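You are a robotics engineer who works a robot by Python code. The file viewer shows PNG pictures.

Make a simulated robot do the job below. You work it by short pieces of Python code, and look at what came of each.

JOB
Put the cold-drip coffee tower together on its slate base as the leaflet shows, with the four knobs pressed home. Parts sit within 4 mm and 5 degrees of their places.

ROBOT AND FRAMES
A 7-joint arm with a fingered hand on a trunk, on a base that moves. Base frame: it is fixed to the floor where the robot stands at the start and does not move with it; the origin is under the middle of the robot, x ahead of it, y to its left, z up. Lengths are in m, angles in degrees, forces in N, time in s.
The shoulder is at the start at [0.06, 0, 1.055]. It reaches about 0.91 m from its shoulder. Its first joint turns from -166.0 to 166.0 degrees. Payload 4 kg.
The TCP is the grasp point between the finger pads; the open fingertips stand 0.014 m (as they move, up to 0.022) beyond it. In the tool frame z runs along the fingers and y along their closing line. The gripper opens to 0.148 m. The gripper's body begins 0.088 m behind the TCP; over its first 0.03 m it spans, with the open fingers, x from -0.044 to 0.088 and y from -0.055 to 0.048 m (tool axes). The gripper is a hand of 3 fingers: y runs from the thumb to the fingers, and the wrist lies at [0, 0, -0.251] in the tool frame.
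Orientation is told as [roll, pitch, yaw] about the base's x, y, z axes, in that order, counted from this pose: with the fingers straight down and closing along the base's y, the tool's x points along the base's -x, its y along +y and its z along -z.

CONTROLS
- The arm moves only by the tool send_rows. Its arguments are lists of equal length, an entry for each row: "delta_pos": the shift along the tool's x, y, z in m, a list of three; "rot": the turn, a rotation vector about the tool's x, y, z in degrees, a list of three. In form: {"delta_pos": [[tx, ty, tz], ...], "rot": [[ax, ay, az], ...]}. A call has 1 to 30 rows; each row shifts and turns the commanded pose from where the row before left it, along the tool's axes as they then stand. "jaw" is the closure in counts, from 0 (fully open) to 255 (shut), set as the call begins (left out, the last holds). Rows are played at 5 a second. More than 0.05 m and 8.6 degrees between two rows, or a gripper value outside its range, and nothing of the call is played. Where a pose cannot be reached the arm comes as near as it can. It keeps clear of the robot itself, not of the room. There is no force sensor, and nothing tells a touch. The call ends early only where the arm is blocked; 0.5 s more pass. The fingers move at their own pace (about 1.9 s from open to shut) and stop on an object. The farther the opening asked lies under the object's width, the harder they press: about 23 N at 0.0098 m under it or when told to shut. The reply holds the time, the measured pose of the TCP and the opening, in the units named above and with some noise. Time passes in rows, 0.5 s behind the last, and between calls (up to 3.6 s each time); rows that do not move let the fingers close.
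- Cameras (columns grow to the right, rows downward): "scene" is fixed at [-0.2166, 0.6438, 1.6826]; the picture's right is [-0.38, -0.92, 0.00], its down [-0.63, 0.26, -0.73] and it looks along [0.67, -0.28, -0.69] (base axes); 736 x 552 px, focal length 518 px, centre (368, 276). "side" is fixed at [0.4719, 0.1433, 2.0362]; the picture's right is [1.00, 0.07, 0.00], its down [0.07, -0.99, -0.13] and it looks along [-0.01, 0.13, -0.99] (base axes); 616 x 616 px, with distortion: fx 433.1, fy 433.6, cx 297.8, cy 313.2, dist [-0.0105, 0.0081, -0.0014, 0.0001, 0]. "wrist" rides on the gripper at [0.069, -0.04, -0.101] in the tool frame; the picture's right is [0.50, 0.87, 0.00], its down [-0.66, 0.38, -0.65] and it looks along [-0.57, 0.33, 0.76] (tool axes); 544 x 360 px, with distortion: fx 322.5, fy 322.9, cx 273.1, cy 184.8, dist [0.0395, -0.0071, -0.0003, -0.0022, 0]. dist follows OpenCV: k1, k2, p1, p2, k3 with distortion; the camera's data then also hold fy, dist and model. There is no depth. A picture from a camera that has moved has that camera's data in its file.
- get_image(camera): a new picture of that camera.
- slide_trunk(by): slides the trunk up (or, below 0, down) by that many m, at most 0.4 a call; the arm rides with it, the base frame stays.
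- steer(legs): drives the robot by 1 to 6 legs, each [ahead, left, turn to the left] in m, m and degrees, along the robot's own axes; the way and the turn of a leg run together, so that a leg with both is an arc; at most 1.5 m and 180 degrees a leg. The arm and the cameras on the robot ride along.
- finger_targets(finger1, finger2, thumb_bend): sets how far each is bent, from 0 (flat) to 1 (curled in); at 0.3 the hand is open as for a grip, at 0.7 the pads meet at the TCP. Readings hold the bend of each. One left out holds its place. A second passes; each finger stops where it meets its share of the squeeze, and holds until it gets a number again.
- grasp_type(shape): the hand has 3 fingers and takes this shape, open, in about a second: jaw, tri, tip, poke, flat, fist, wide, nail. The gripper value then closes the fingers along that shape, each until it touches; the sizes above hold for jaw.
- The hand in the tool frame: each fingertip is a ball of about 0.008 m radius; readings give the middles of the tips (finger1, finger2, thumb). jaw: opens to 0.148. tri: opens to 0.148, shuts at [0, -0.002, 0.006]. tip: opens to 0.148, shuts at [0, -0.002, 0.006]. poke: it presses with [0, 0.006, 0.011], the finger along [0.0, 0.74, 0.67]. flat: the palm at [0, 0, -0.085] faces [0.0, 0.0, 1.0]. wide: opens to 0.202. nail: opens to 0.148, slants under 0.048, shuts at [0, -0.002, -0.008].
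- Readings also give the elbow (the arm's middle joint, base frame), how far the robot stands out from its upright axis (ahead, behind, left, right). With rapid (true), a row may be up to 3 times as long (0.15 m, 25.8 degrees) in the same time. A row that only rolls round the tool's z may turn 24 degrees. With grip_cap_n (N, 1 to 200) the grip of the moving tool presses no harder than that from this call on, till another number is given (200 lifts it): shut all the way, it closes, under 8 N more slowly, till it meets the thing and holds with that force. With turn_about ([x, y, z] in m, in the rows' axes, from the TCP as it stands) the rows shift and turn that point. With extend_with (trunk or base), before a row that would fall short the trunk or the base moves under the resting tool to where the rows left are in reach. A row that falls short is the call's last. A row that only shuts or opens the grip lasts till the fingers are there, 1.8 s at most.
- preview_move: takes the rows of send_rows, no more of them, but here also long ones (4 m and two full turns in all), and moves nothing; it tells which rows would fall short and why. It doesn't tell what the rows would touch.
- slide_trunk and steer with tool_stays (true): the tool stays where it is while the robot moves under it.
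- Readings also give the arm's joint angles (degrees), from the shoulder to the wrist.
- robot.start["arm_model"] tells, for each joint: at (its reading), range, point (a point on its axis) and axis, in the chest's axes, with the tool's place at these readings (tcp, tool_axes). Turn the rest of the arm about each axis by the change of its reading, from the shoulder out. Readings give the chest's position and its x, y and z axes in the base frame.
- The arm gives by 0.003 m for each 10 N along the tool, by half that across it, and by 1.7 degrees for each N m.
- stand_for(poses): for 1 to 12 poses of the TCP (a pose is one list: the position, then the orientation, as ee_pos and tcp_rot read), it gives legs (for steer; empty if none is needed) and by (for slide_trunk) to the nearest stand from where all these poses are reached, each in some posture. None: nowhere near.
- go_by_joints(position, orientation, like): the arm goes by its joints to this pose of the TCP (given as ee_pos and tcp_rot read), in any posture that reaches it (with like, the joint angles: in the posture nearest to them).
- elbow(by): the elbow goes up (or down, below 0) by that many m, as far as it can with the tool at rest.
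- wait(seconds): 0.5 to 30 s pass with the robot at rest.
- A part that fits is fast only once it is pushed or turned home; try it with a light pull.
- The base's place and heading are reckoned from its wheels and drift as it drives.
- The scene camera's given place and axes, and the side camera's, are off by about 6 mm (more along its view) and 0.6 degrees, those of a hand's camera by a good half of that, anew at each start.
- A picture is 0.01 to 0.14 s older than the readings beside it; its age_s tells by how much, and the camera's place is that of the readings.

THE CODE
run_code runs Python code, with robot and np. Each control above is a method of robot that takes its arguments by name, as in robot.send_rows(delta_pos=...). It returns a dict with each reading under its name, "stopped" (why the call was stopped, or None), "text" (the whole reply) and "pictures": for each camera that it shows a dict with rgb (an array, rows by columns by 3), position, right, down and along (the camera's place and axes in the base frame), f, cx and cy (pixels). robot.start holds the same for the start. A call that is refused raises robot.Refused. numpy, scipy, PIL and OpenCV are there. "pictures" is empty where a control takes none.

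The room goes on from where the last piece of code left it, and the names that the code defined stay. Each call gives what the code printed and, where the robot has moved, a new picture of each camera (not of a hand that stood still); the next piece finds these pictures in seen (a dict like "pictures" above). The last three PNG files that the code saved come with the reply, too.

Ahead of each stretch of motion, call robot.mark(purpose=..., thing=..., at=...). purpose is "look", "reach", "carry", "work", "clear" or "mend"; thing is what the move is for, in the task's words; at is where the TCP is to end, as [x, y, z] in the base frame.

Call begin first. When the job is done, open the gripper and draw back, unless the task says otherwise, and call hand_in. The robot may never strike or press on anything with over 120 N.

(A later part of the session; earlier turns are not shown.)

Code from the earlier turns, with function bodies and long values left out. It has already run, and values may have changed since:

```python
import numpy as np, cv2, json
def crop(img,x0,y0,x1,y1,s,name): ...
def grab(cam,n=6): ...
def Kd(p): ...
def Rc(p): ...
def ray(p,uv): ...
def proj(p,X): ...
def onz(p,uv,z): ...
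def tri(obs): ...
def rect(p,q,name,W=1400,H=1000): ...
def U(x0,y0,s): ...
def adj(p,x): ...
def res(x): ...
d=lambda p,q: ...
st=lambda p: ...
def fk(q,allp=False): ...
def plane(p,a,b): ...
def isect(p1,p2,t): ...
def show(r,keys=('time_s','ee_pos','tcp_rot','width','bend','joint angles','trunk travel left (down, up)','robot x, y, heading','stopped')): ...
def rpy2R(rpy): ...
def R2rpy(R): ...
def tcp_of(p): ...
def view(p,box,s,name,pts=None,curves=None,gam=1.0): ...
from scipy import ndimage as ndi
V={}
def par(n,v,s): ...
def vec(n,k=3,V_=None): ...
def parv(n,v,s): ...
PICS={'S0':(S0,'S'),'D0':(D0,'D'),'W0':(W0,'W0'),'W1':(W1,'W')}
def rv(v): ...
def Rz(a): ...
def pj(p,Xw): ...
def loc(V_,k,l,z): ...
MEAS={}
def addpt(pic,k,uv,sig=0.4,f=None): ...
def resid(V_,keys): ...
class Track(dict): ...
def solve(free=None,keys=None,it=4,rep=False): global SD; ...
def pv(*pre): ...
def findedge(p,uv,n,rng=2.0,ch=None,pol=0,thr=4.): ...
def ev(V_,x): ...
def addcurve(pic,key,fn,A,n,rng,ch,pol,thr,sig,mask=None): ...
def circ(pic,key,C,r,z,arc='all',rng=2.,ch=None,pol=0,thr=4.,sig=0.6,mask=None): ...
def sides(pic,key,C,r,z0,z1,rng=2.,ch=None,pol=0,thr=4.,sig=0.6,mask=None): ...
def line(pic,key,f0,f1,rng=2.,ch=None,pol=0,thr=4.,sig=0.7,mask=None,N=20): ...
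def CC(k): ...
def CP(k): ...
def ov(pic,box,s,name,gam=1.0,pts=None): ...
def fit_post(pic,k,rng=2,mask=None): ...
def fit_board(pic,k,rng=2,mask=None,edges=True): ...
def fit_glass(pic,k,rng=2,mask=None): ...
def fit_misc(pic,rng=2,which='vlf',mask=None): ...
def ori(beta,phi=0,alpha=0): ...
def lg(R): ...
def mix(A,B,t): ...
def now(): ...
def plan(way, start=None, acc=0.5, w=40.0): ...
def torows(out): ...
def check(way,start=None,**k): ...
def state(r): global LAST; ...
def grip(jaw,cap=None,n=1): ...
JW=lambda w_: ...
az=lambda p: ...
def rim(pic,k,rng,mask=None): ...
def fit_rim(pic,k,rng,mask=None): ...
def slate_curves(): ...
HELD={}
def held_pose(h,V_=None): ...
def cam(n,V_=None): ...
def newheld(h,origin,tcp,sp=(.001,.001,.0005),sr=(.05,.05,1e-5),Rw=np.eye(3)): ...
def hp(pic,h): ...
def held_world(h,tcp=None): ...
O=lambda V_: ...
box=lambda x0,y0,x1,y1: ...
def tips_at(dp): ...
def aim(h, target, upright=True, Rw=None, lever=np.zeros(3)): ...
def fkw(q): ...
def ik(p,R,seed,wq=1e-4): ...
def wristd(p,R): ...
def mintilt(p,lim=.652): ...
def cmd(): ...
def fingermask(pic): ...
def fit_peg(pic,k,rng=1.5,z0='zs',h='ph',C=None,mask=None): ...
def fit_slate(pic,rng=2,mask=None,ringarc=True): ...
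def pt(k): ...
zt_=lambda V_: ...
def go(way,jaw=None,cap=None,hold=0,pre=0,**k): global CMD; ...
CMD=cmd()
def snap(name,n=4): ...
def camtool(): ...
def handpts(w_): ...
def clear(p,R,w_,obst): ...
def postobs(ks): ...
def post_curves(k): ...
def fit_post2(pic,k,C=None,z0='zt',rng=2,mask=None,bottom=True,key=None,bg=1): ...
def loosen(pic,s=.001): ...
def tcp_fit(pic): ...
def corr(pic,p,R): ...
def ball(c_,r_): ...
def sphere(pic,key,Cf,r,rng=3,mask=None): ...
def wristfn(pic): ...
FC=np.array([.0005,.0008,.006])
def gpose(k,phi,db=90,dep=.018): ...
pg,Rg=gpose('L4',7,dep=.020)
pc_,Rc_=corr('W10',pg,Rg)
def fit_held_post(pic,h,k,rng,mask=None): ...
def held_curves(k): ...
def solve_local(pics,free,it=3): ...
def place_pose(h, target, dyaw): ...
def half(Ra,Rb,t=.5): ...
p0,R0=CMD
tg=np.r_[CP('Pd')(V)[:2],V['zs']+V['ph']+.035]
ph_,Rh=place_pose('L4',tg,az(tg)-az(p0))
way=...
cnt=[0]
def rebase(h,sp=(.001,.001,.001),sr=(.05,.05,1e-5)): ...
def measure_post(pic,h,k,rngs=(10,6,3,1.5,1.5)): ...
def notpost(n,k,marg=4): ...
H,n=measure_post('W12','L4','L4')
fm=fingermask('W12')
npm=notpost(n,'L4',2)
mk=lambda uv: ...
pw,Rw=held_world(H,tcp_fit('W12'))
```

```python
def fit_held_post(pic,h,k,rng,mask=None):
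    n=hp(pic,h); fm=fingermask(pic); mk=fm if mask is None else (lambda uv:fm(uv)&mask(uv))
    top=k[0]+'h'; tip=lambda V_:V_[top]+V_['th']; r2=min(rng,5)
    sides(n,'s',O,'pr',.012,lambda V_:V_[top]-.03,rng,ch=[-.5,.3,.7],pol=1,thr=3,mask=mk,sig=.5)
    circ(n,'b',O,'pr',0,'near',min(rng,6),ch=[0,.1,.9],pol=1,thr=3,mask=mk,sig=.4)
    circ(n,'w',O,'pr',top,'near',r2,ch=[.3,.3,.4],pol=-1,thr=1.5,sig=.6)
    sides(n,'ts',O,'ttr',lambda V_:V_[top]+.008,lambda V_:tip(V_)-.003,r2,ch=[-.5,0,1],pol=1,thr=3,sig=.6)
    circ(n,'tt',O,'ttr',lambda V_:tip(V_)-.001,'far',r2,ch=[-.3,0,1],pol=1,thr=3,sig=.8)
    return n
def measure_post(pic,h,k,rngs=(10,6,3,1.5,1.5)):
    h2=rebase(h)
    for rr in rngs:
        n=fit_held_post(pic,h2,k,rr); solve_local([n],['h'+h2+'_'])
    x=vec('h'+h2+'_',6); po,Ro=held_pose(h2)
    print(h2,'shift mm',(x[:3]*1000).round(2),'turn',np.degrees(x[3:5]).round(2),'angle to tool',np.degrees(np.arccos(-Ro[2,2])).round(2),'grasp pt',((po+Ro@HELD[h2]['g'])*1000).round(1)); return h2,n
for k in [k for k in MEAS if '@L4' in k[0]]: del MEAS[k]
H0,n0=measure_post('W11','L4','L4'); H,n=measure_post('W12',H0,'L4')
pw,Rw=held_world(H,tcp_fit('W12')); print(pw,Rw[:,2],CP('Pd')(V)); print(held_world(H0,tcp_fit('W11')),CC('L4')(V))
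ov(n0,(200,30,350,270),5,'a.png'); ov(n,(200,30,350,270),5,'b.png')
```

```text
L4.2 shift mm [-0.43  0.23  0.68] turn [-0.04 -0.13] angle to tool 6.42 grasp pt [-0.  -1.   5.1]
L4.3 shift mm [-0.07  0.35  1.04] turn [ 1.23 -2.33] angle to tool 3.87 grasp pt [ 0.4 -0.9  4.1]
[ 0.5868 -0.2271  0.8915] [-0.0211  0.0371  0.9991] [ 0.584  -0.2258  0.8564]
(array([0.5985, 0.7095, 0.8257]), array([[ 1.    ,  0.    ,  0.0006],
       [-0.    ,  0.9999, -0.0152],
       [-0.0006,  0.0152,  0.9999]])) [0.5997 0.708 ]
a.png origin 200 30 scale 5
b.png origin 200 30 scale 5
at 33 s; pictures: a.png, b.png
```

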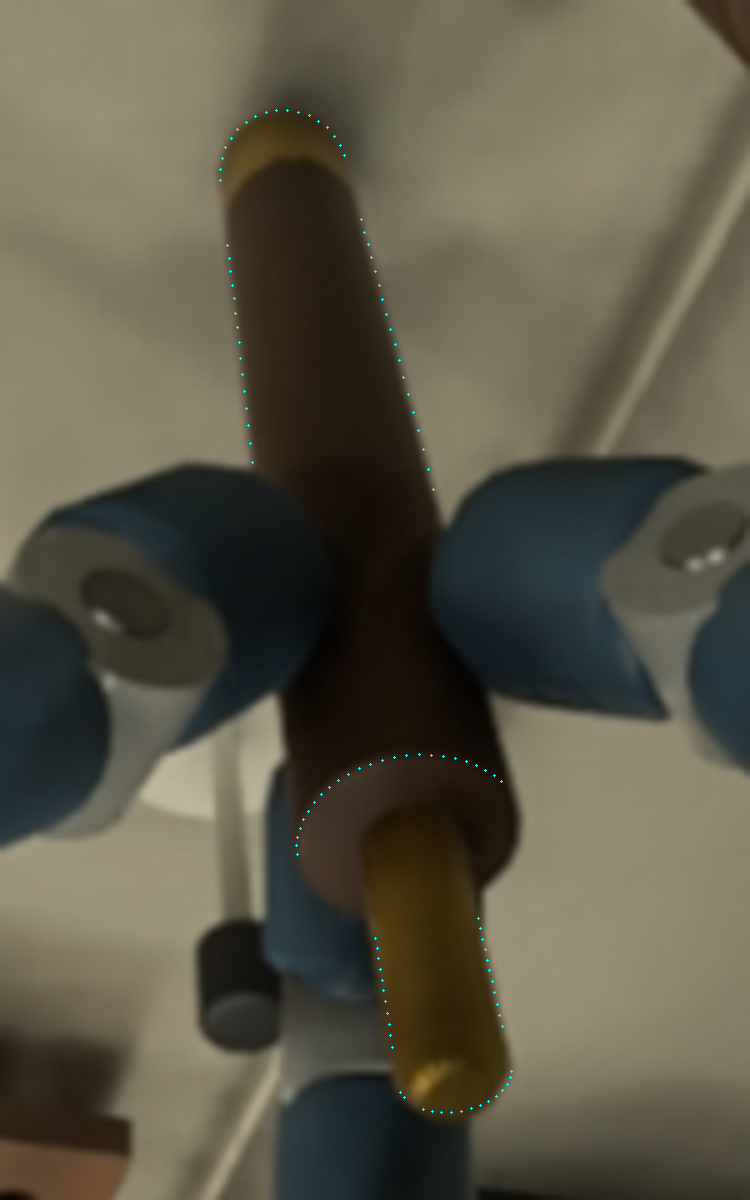

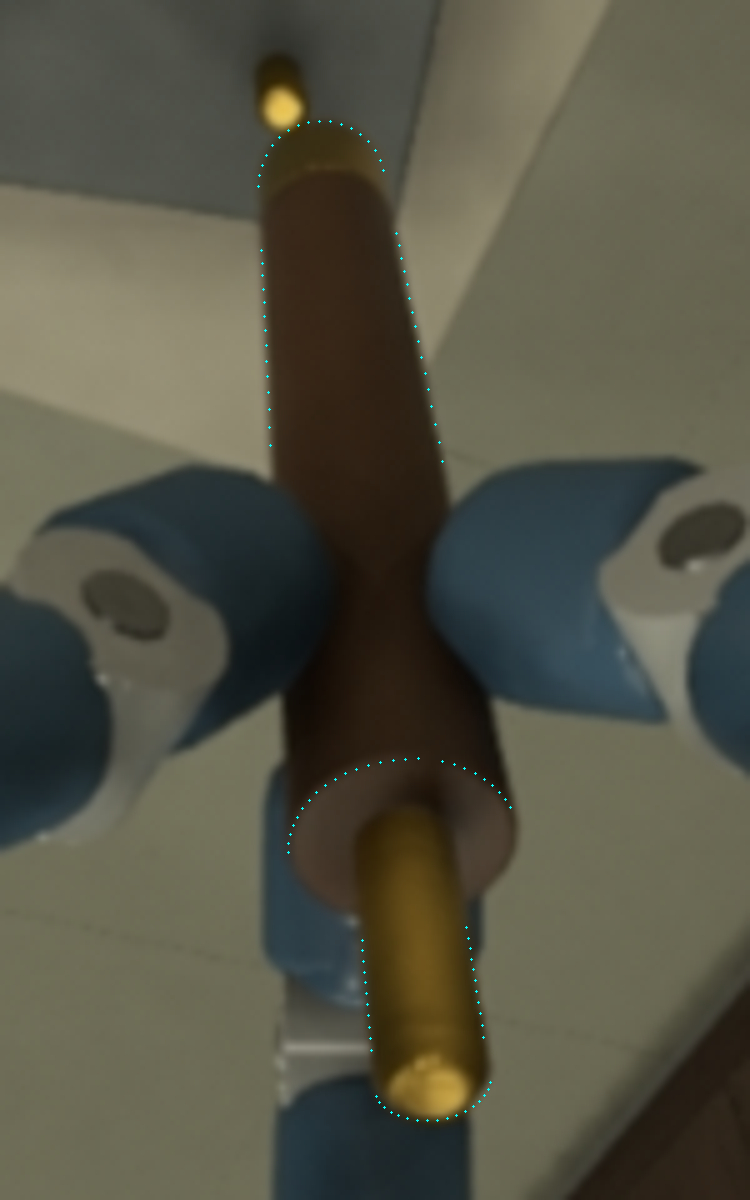

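```python
def rebase(h,sp=(.001,.001,.0004),sr=(.05,.05,1e-5)):
    cnt[0]+=1; h2='%s.%d'%(h.split('.')[0],cnt[0]); po,Ro=held_pose(h); HELD[h2]={'p':po,'R':Ro,'g':HELD[h]['g']}; parv('h'+h2+'_',np.zeros(6),list(sp)+list(sr)); return h2
for k in [k for k in MEAS if '@L4' in k[0]]: del MEAS[k]
H0,n0=measure_post('W11','L4','L4'); H,n=measure_post('W12',H0,'L4')
def aim(h,pic,target,upright=True,Rw=None,lever=np.zeros(3)):
    pw,Ro=held_world(h,tcp_fit(pic)); pw=pw+Ro@lever
    if Rw is not None: Q=Rw@Ro.T
    elif upright: ax=np.cross(Ro[:,2],[0,0,1]); Q=rv(ax/max(np.linalg.norm(ax),1e-9)*np.arcsin(np.linalg.norm(ax)))
    else: Q=np.eye(3)
    return np.array(target)+Q@(CMD[0]-pw),Q@CMD[1]
def report(h,pic,tg):
    pw,Rw=held_world(h,tcp_fit(pic)); print('>>',pic,'foot-target mm',((pw-tg)*1000).round(2),'lean deg',np.degrees(Rw[:2,2]).round(2),'fit-cmd',((tcp_fit(pic)[0]-CMD[0])*1000).round(1)); return pw-tg
tg=np.r_[CP('Pd')(V)[:2],V['zs']]; report(H,'W12',tg)
pa,Ra=aim(H,'W12',tg+[0,0,V['ph']+.005])
go([(pa+[0,0,.012],Ra,.008,.08),(pa,Ra,0,.05)])
def look_slate(pic,H,k,pegs):
    snap(pic); loosen(pic); H,n=measure_post(pic,H,k)
    fm=fingermask(pic); npm=notpost(n,k,2); mk=lambda uv:fm(uv)&npm(uv)
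    for rr in (4,2,1.5):
        fit_slate(pic,rr,mk,ringarc=False)
        for k_ in pegs: fit_peg(pic,k_,min(rr,3),mask=mk)
        solve_local([pic],['n'+pic])
    return H,n
H,n=look_slate('W13',H,'L4','cd'); report(H,'W13',tg)
ov('W13',(30,0,330,130),5,'a.png'); ov(n,(200,30,350,270),5,'b.png')
```

```text
L4.4 shift mm [-0.25  0.1   0.4 ] turn [-0.01 -0.08] angle to tool 6.44 grasp pt [-0.2 -0.9  5.4]
L4.5 shift mm [0.29 0.09 0.39] turn [ 1.31 -2.24] angle to tool 3.89 grasp pt [-0.2 -0.5  5. ]
>> W12 foot-target mm [ 2.6  -1.55 45.86] lean deg [-1.32  1.98] fit-cmd [-0.2  2.  -1.6]
t 34.3 tcp [ 0.5814 -0.2251  0.981 ] rpy [   3.47    1.93 -164.61] read- [ 1.9 -1.2  0.4] w 0.0146 bend [0.67, 0.67, 0.66] q [58.2, 65.7, -26.0, 39.1, 24.6, 74.6, 22.0] trunk 0.001  
  rows 3 err mm [-2.14  1.01 -0.43] deg [ 0.17  0.04 -0.21] prev [-0.2 -0.2 -0.4]
L4.6 shift mm [-0.22  0.2   0.39] turn [ 0.04 -0.07] angle to tool 3.8 grasp pt [ 0.1 -0.7  4.6]
>> W13 foot-target mm [-0.61  0.07 17.61] lean deg [-0.1   0.14] fit-cmd [-1.2  2.2 -1. ]
a.png origin 30 0 scale 5
b.png origin 200 30 scale 5
at 34 s; pictures: scene, wrist, side, a.png, b.png
```

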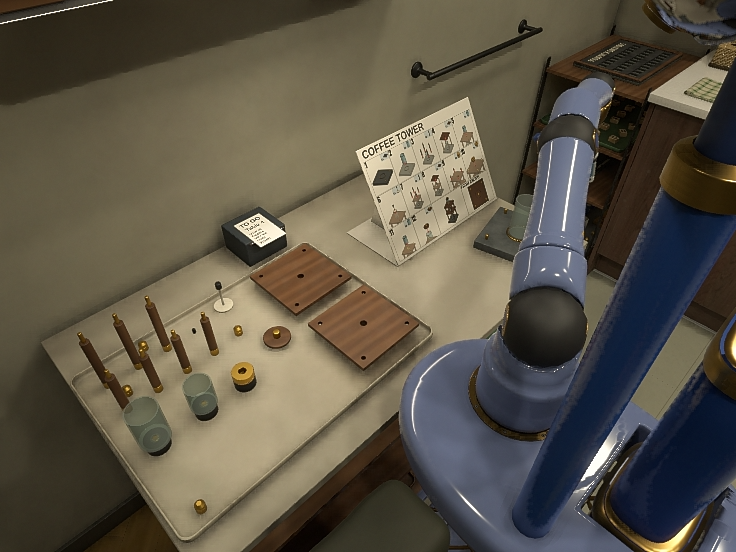

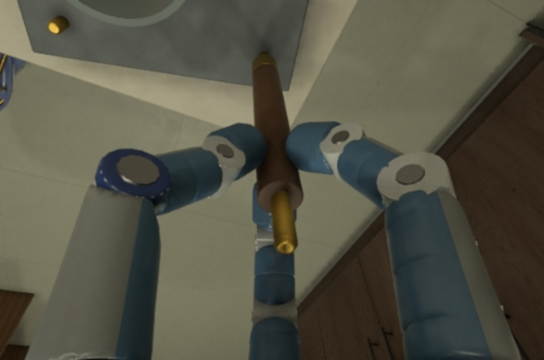

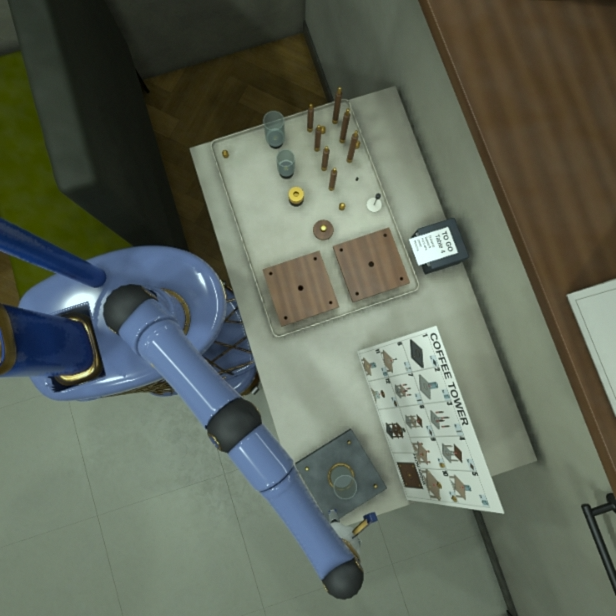

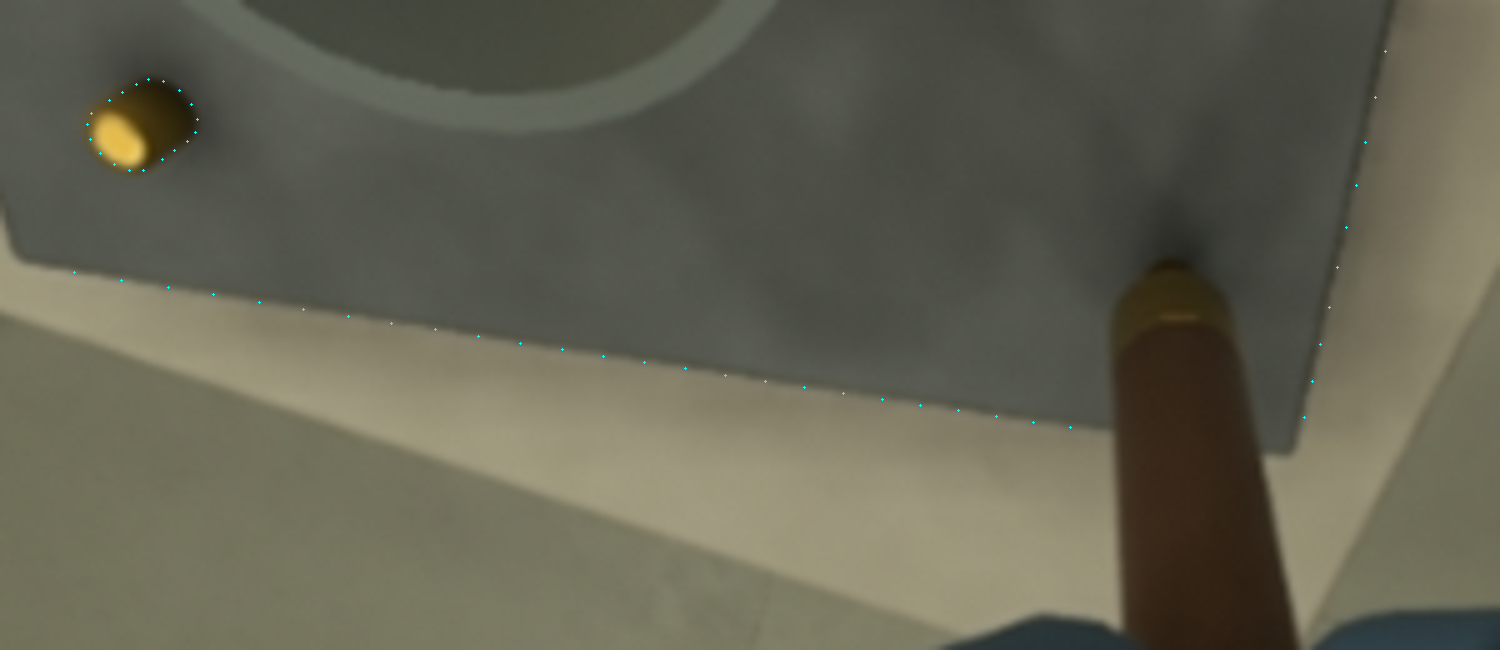

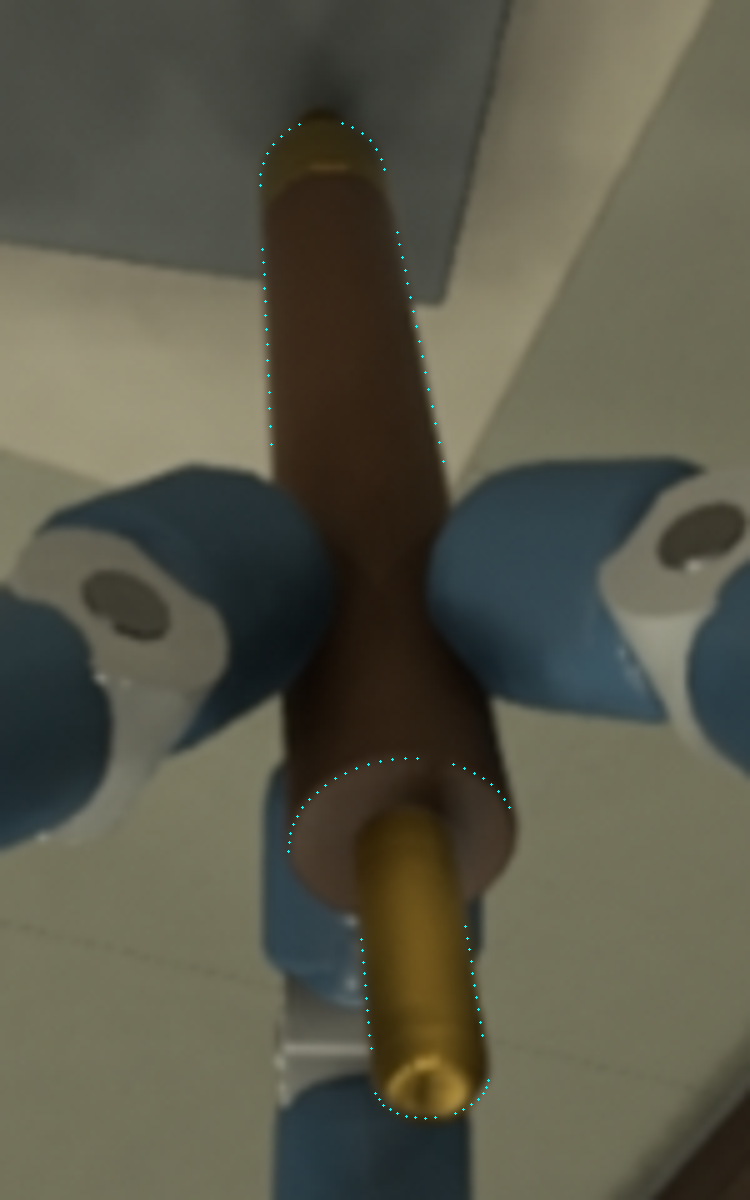

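```python
def rebase(h,sp=(.001,.001,.0003),sr=(.05,.05,1e-5)):
    cnt[0]+=1; root=h.split('.')[0]; h2='%s.%d'%(root,cnt[0]); po,Ro=held_pose(h); g_=HELD[h]['g']
    z0=(HELD[root]['p']+HELD[root]['R']@g_)[2]; po=po+Ro[:,2]*(z0-(po+Ro@g_)[2])/Ro[2,2]
    HELD[h2]={'p':po,'R':Ro,'g':g_}; parv('h'+h2+'_',np.zeros(6),list(sp)+list(sr)); return h2
H,n=measure_post('W13',H,'L4',(3,1.5,1.5)); report(H,'W13',tg)
pa,Ra=aim(H,'W13',tg+[0,0,-.0003])
go([(pa+[0,0,.014],Ra,.002,.03),(pa,Ra,0,.03)])
H,n=look_slate('W14',H,'L4','c'); report(H,'W14',tg)
ov('W14',(30,0,330,130),5,'a.png'); ov(n,(200,30,350,270),5,'b.png')
```

```text
L4.7 shift mm [ 0.64 -0.53  0.09] turn [0.16 0.2 ] angle to tool 3.84 grasp pt [-0.6 -0.3  5.9]
>> W13 foot-target mm [-0.81 -0.18 16.31] lean deg [-0.26 -0.07] fit-cmd [-1.2  2.2 -1. ]
t 35.2 tcp [ 0.583  -0.2255  0.9653] rpy [   3.55    1.96 -164.72] read- [1.3 0.3 0.1] w 0.0147 bend [0.67, 0.67, 0.66] q [58.1, 66.9, -25.7, 39.6, 24.8, 72.9, 22.0] trunk 0.001  
  rows 3 err mm [-1.91  0.26  0.52] deg [ 0.17 -0.27 -0.32] prev [-0.3 -0.2 -0.5]
L4.8 shift mm [ 0.26 -0.1   0.11] turn [-0.15  0.2 ] angle to tool 4.09 grasp pt [-0.8 -0.   5.9]
>> W14 foot-target mm [ 0.4  -0.27  0.59] lean deg [-0.15 -0.2 ] fit-cmd [-1.   1.8 -0.2]
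a.png origin 30 0 scale 5
b.png origin 200 30 scale 5
at 35 s; pictures: scene, wrist, side, a.png, b.png
```

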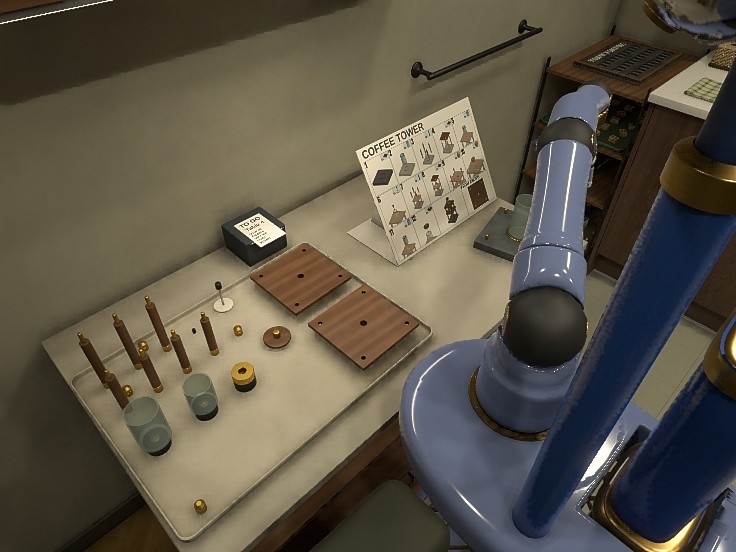

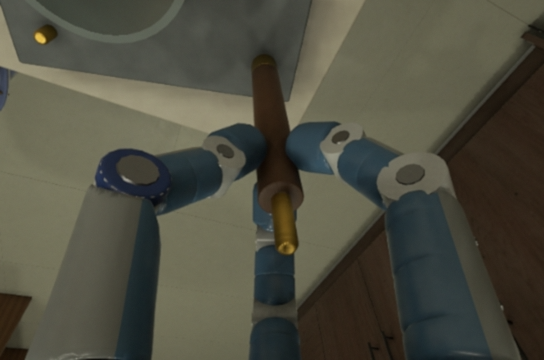

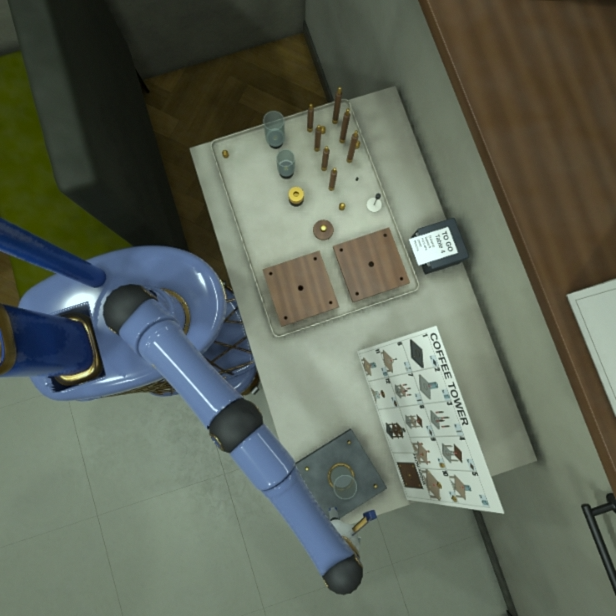

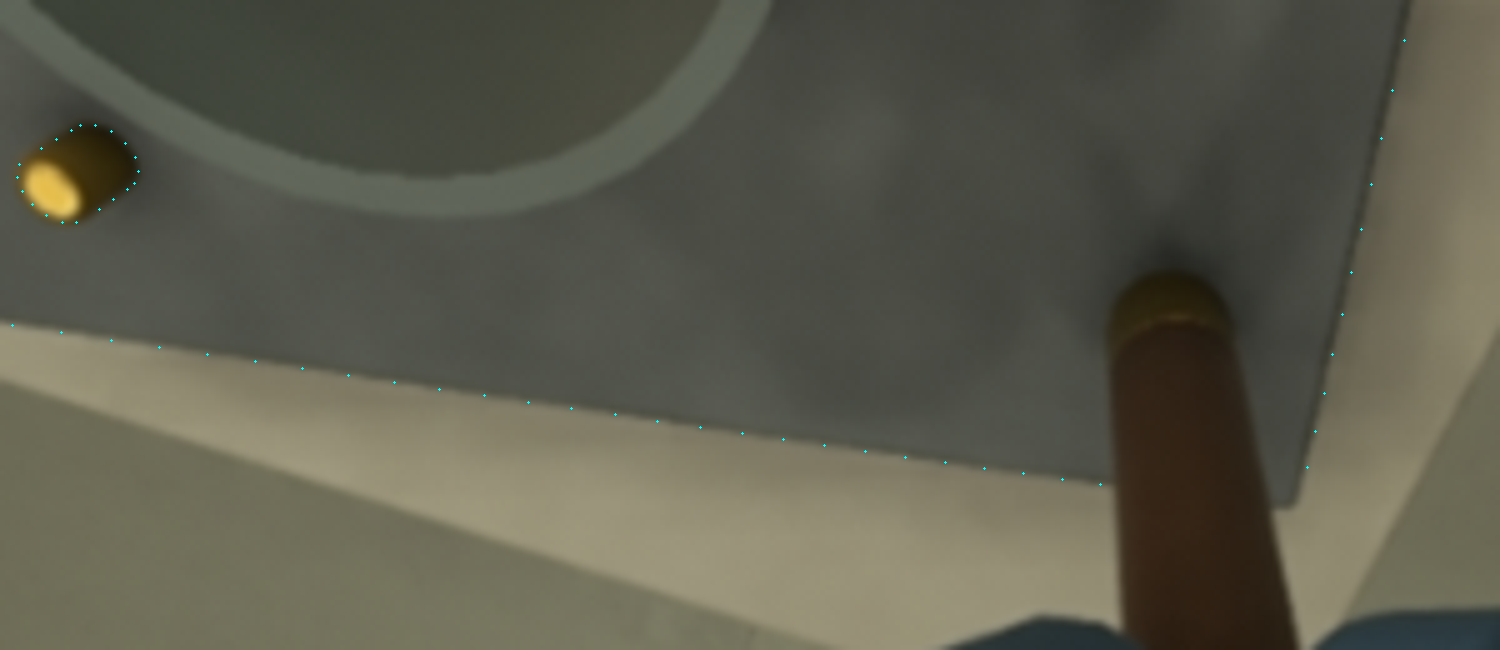

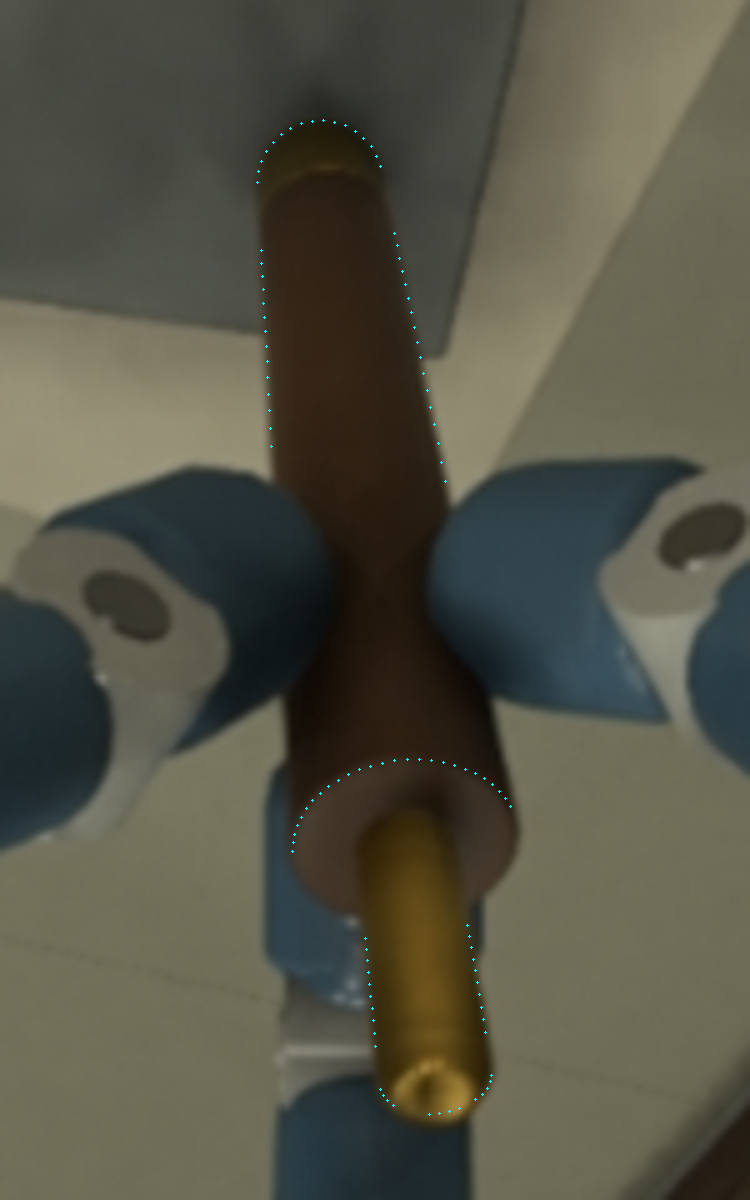

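```python
def bias(p): a=np.radians(az(p)); return np.array([.0017*np.cos(a),.0017*np.sin(a),.001])
def retilt(R,p,dphi): a=np.radians(az(p)); return rv(np.radians(dphi)*np.array([np.sin(a),-np.cos(a),0]))@R
def leave_and_reach(pg,Rg,thing,jaw,up=.075,dphi=3,ztr=1.09,via=(.53,.25),hov=.075,last=0.):
    p0,R0=CMD; R1=retilt(R0,p0,dphi); tgt=pg+bias(pg)+[0,0,last]
    robot.mark(purpose='reach',thing=thing,at=pg.round(4).tolist())
    way=[(p0+[0,0,up+.03],R1,.035,.15),([*via,ztr],half(R1,Rg),.2,.24),(tgt+[0,0,hov+.03],Rg,.04,.24),(tgt,Rg,0,.1)]
    return go(way,jaw=jaw)
def see_post(pic,k,others=()):
    snap(pic); loosen(pic); fm=fingermask(pic)
    for rr in (7,4,2,1.5):
        fit_post2(pic,k,rng=rr,mask=fm)
        for o in others: fit_post2(pic,o,rng=min(rr,4),mask=fm)
        solve_local([pic],['n'+pic])
    solve(it=2,rep=False)
robot.mark(purpose='clear',thing='long post',at=(CMD[0]+[0,0,.08]).round(4).tolist())
grip(JW(.042))
snap('W15');loosen('W15')
pg,Rg=gpose('L3',17,78); print(sorted(clear(pg,Rg,.042,postobs(['L2','L1','S4','S3','S2'])).items(),key=lambda x:x[1])[:3])
leave_and_reach(pg,Rg,'long post',None)
see_post('W16','L3')
pg,Rg=gpose('L3',17,78); print((tcp_fit('W16')[0]-pg)*1000,(tcp_fit('W16')[0]-CMD[0])*1000); pv('cW','Lh','th','zt','nW16')
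ov('W16',(100,0,450,300),4,'a.png')
im=view(cam('W15'),(200,30,350,270),5,'b.png',None,[c_+np.r_[CP('Pd')(V)[:2],V['zs']] for c_ in held_curves('L')])
```

```text
t 36.6 tcp [ 0.5841 -0.2256  0.964 ] rpy [   3.56    2.07 -164.55] read- [ 1.1 -0.8 -1.4] w 0.0414 bend [0.59, 0.59, 0.59] q [58.1, 67.0, -25.7, 39.6, 24.8, 72.8, 22.0] trunk 0.001  
  tips [[0.0242, 0.0136, 0.0061], [-0.0244, 0.0141, 0.0056], [-0.0003, -0.0282, 0.0064]]
[('S3t', 12.1), ('S3', 27.6), ('L2t', 27.7)]
t 43.2 tcp [0.5724 0.7673 0.9462] rpy [ 12.99  11.22 -81.89] read- [ 1.6 -1.   0.5] w 0.0415 bend [0.59, 0.59, 0.58] q [-26.0, 62.7, 2.7, 49.7, -3.2, 50.7, 43.6] trunk 0.001  
  rows 30 err mm [-1.16  0.4  -0.26] deg [-0.04 -0.19 -0.21] prev [-0.3 -0.3  0.4]
[-0.8535 -0.4122  0.6708] [-1.6953 -1.2352 -0.6946]
cW 0=-0.0014(0.2) 1=-0.0009(0.3) 2=-0.0052(0.3) 3=-0.0021(0.5) 4=-0.0038(0.7) 5=0.0047(0.7)
Lh =0.1330(0.3)
th =0.0239(0.1)
zt =0.8246(0.4)
nW16 0=-0.0005(0.6) 1=-0.0016(0.5) 2=-0.0004(0.3) 3=-0.0002(0.5) 4=0.0001(0.6) 5=-0.0001(0.6)
a.png origin 100 0 scale 4
b.png origin 200 30 scale 5
at 43 s; pictures: scene, wrist, side, a.png, b.png
```

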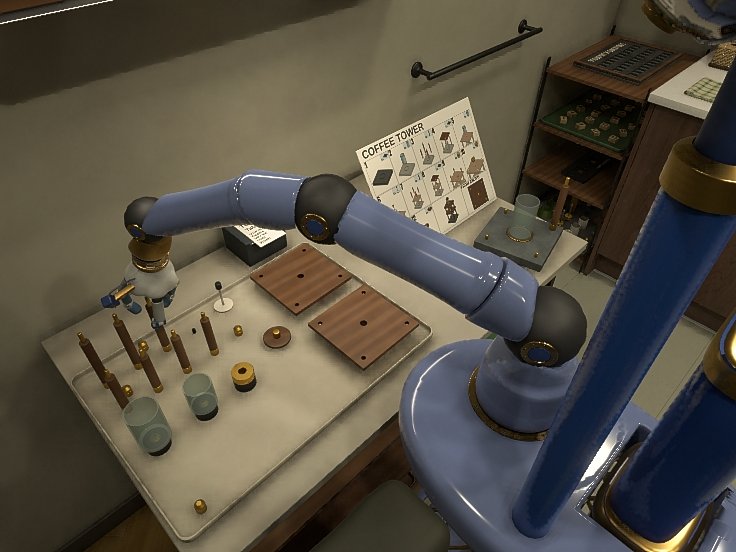

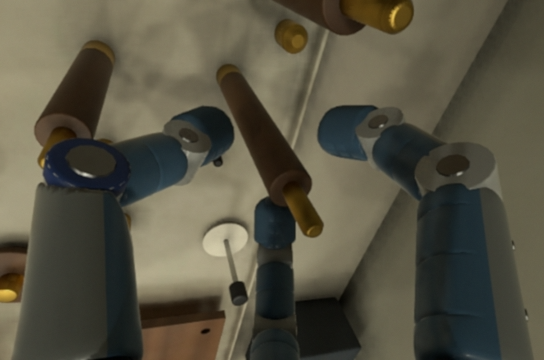

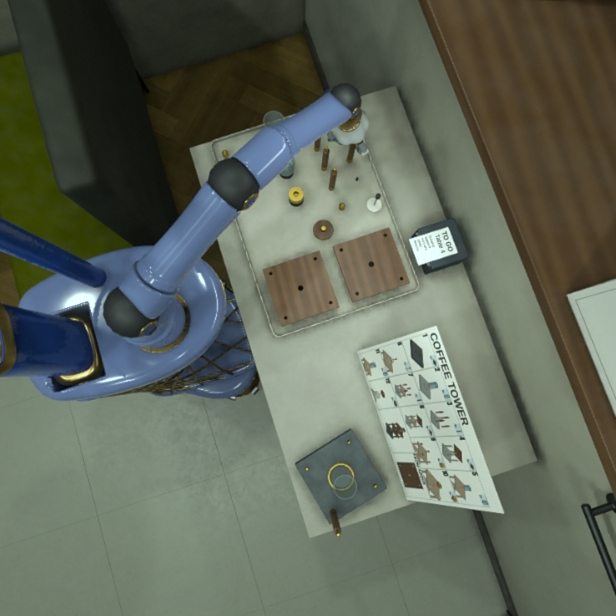

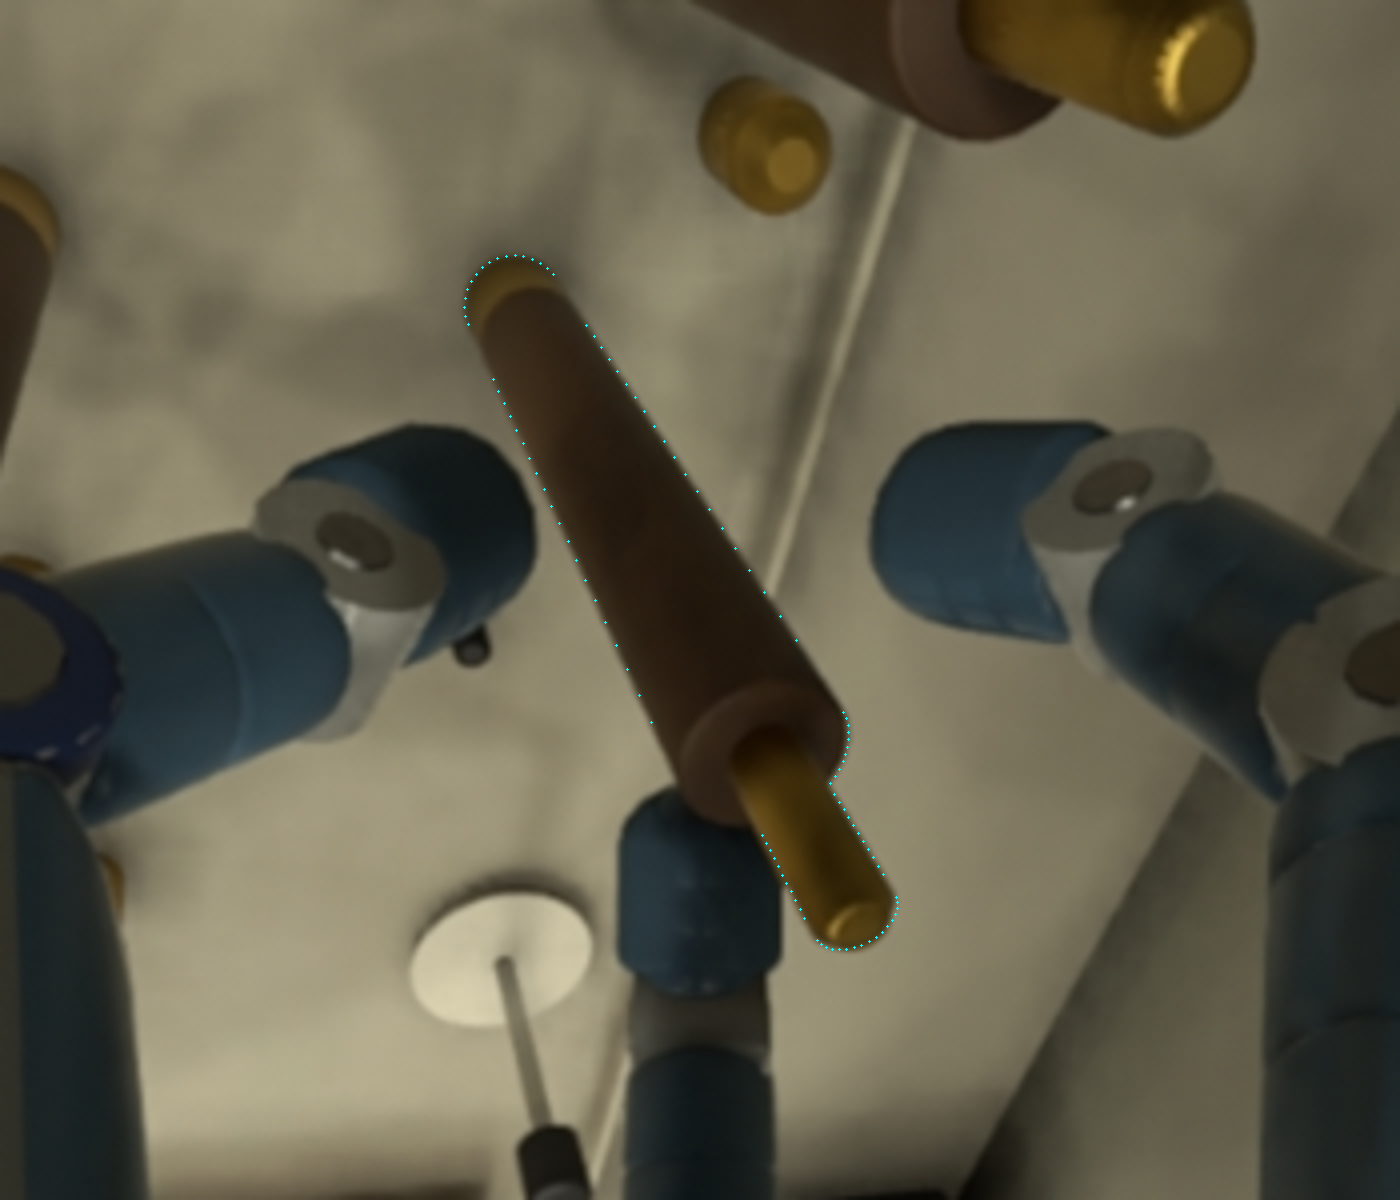

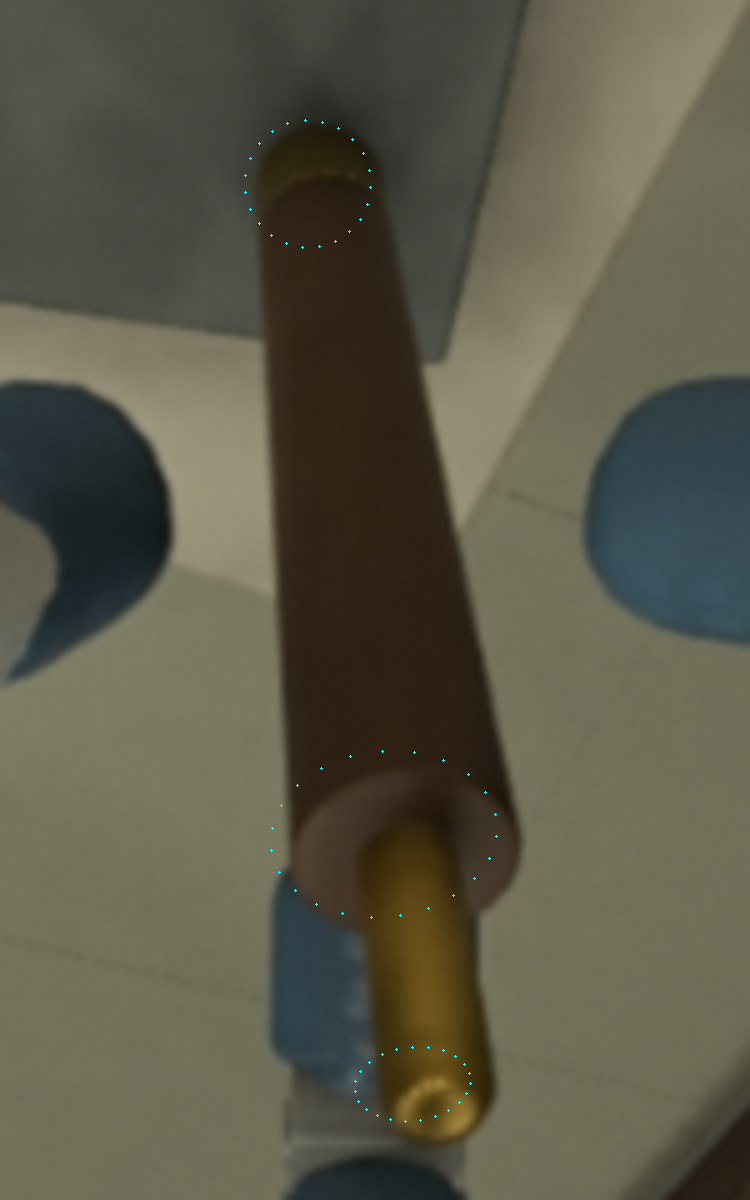

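```python
def take_post(k,pic_before,pic,cap=6):
    grip(255,cap); snap(pic); loosen(pic)
    pf,Rf=tcp_fit(pic_before); newheld(k,np.r_[CC(k)(V),V['zt']],(pf,Rf),sp=(.0015,.0015,.0005))
    return measure_post(pic,k,k,(6,3,1.5,1.5))
H,n=take_post('L3','W16','W17')
ov(n,(180,30,370,270),4,'a.png')
p0,R0=CMD; tg=np.r_[CP('Pa')(V)[:2],V['zs']]; ph_,Rh=place_pose(H,tg+[0,0,V['ph']+.035],az(tg)-az(p0)); print(ph_,wristd(ph_,Rh),wristd(ph_+[0,0,.07],Rh))
ph_=ph_+bias(ph_)
way=[(p0+[0,0,.13],R0,.06,.15),([.55,.25,1.11],half(R0,Rh),.2,.24),([ph_[0]-.005,ph_[1]+.005,1.10],Rh,.06,.24),(ph_,Rh,0,.12)]
def footpath(way,H):
    po,Ro=held_pose(H); return np.array([p+R@po for p,R in plan(way,CMD)])
fp=footpath(way,H); print(fp.round(3).tolist())
```

```text
t 44.9 tcp [0.5724 0.7673 0.9462] rpy [ 12.96  11.2  -81.89] read- [ 1.5 -1.   0.6] w 0.0158 bend [0.67, 0.66, 0.65] q [-26.0, 62.7, 2.7, 49.6, -3.2, 50.7, 43.6] trunk 0.001  
  tips [[0.0109, 0.0059, 0.006], [-0.0146, 0.0077, 0.0063], [0.0001, -0.0162, 0.0047]]
L3.9 shift mm [-1.84 -2.09 -0.02] turn [ 1.23 -1.25] angle to tool 15.33 grasp pt [-1.8 -2.   5.2]
a.png origin 180 30 scale 4
[ 0.6913 -0.1494  1.0124] 0.6367065235060883 0.651348331219708
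[[0.577, 0.77, 0.825], [0.577, 0.77, 0.838], [0.577, 0.77, 0.865], [0.577, 0.77, 0.894], [0.576, 0.765, 0.925], [0.575, 0.74, 0.952], [0.573, 0.696, 0.96], [0.571, 0.65, 0.963], [0.569, 0.603, 0.966], [0.567, 0.556, 0.969], [0.565, 0.51, 0.972], [0.562, 0.463, 0.975], [0.561, 0.417, 0.978], [0.561, 0.37, 0.98], [0.563, 0.324, 0.982], [0.568, 0.277, 0.984], [0.574, 0.231, 0.985], [0.583, 0.185, 0.985], [0.594, 0.14, 0.985], [0.606, 0.095, 0.985], [0.621, 0.051, 0.984], [0.636, 0.007, 0.983], [0.651, -0.037, 0.982], [0.666, -0.081, 0.98], [0.68, -0.121, 0.973], [0.688, -0.143, 0.949], [0.691, -0.149, 0.923], [0.692, -0.15, 0.902], [0.693, -0.151, 0.892]]
at 45 s; pictures: scene, wrist, side, a.png
```

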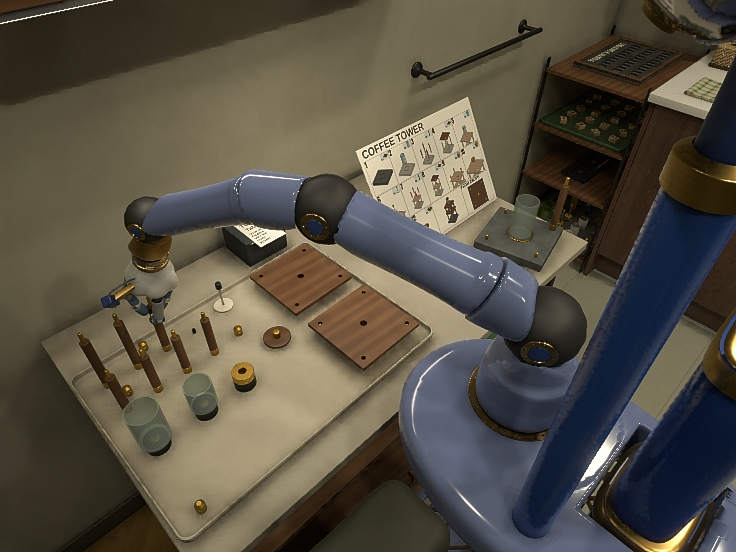

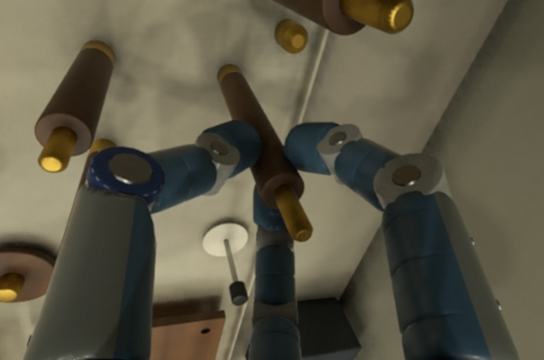

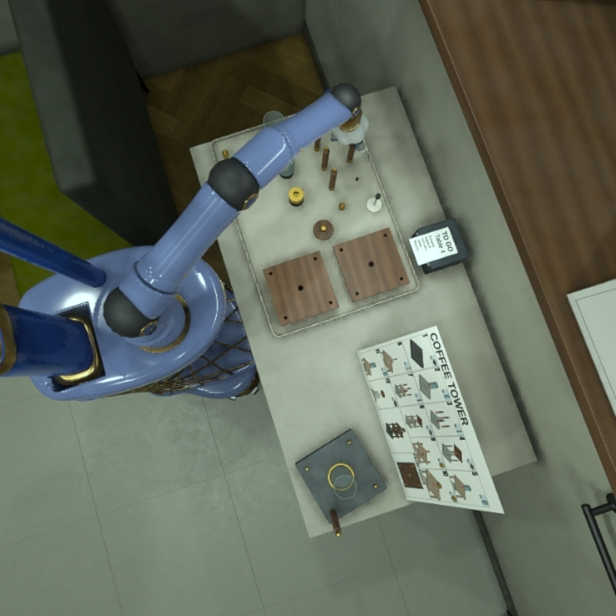

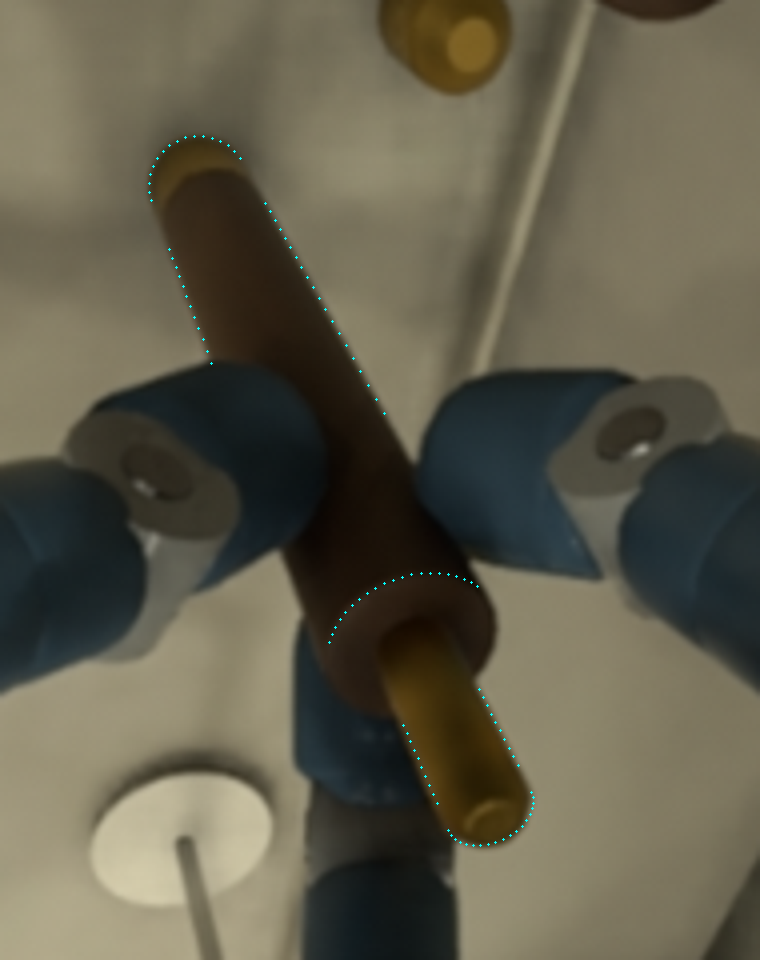

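```python
robot.mark(purpose='carry',thing='long post',at=(ph_-[0,0,.047]).round(4).tolist())
go(way)
def coarse_post(pic,h,k):
    # search the post's lean in the hand by its outline
    h2=rebase(h); n=hp(pic,h2); im=PICS[pic][0]['rgb'].astype(np.float32); brown=ndi.gaussian_filter(im[...,0]-im[...,1]*.5-im[...,2]*.5-.12*im[...,1],1); best=None
    for a_ in np.radians(np.arange(-16,16.1,.7)):
        for b_ in np.radians(np.arange(-16,16.1,.7)):
            V['h'+h2+'_3'],V['h'+h2+'_4']=a_,b_; p=cam(n); z=np.linspace(.004,.065 if k[0]=='L' else .04,10); uv=pj(p,np.c_[z*0,z*0,z]); d_=uv[-1]-uv[0]; d_/=np.linalg.norm(d_); nr=np.array([d_[1],-d_[0]]); rad=V['pr']*p['f']/np.linalg.norm(p['position']-np.c_[z*0,z*0,z],axis=1)
            g=lambda q:ndi.map_coordinates(im[...,2]/(im[...,0]+5),[q[:,1],q[:,0]],order=1,mode='nearest').mean()
            u0=pj(p,[[0,0,0]])[0]; ang=np.linspace(-1.3,1.3,7); dirs=-d_*np.cos(ang)[:,None]+nr*np.sin(ang)[:,None]
            s=sum(g(uv+sg*nr*(rad[:,None]+2))-g(uv+sg*nr*(rad[:,None]-2)) for sg in(1,-1))+g(u0+dirs*(rad[0]+2))-g(u0+dirs*(rad[0]-2))
            if best is None or s>best[0]: best=(s,a_,b_)
    V['h'+h2+'_3'],V['h'+h2+'_4']=best[1:]; print('coarse turn',np.degrees(best[1:]).round(1),round(best[0],2)); return h2
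def look_slate(pic,H,k,pegs,coarse=False):
    snap(pic); loosen(pic)
    if coarse: H=coarse_post(pic,H,k)
    H,n=measure_post(pic,H,k,(5,3,1.5,1.5))
    fm=fingermask(pic); npm=notpost(n,k,2); mk=lambda uv:fm(uv)&npm(uv)
    for rr in (4,2,1.5):
        fit_slate(pic,rr,mk,ringarc=False)
        for k_ in pegs: fit_peg(pic,k_,min(rr,3),mask=mk)
        solve_local([pic],['n'+pic])
    return H,n
H,n=look_slate('W18',H,'L3','a',True); report(H,'W18',tg)
ov('W18',(30,0,330,160),5,'a.png'); ov(n,(180,30,370,270),5,'b.png')
```

```text
t 51.0 tcp [ 0.6901 -0.1489  1.0122] rpy [  11.38   10.16 -164.92] read- [ 2.2 -1.5 -0.1] w 0.0167 bend [0.67, 0.66, 0.65] q [46.7, 60.8, -24.6, 44.6, 24.2, 62.9, 33.0] trunk 0.001  
  rows 28 err mm [-2.61  1.4  -1.23] deg [ 0.16  0.04 -0.05] prev [-0.3 -0.1 -0.2]
coarse turn [ 3.6 -2.7] 0.95
L3.11 shift mm [0.54 0.03 0.45] turn [-0.09 -0.03] angle to tool 10.89 grasp pt [-1.9 -1.6  5.6]
>> W18 foot-target mm [ 6.2  -4.14 46.15] lean deg [-3.78  2.11] fit-cmd [-2.9  1.5 -1.6]
a.png origin 30 0 scale 5
b.png origin 180 30 scale 5
at 51 s; pictures: scene, wrist, side, a.png, b.png
```

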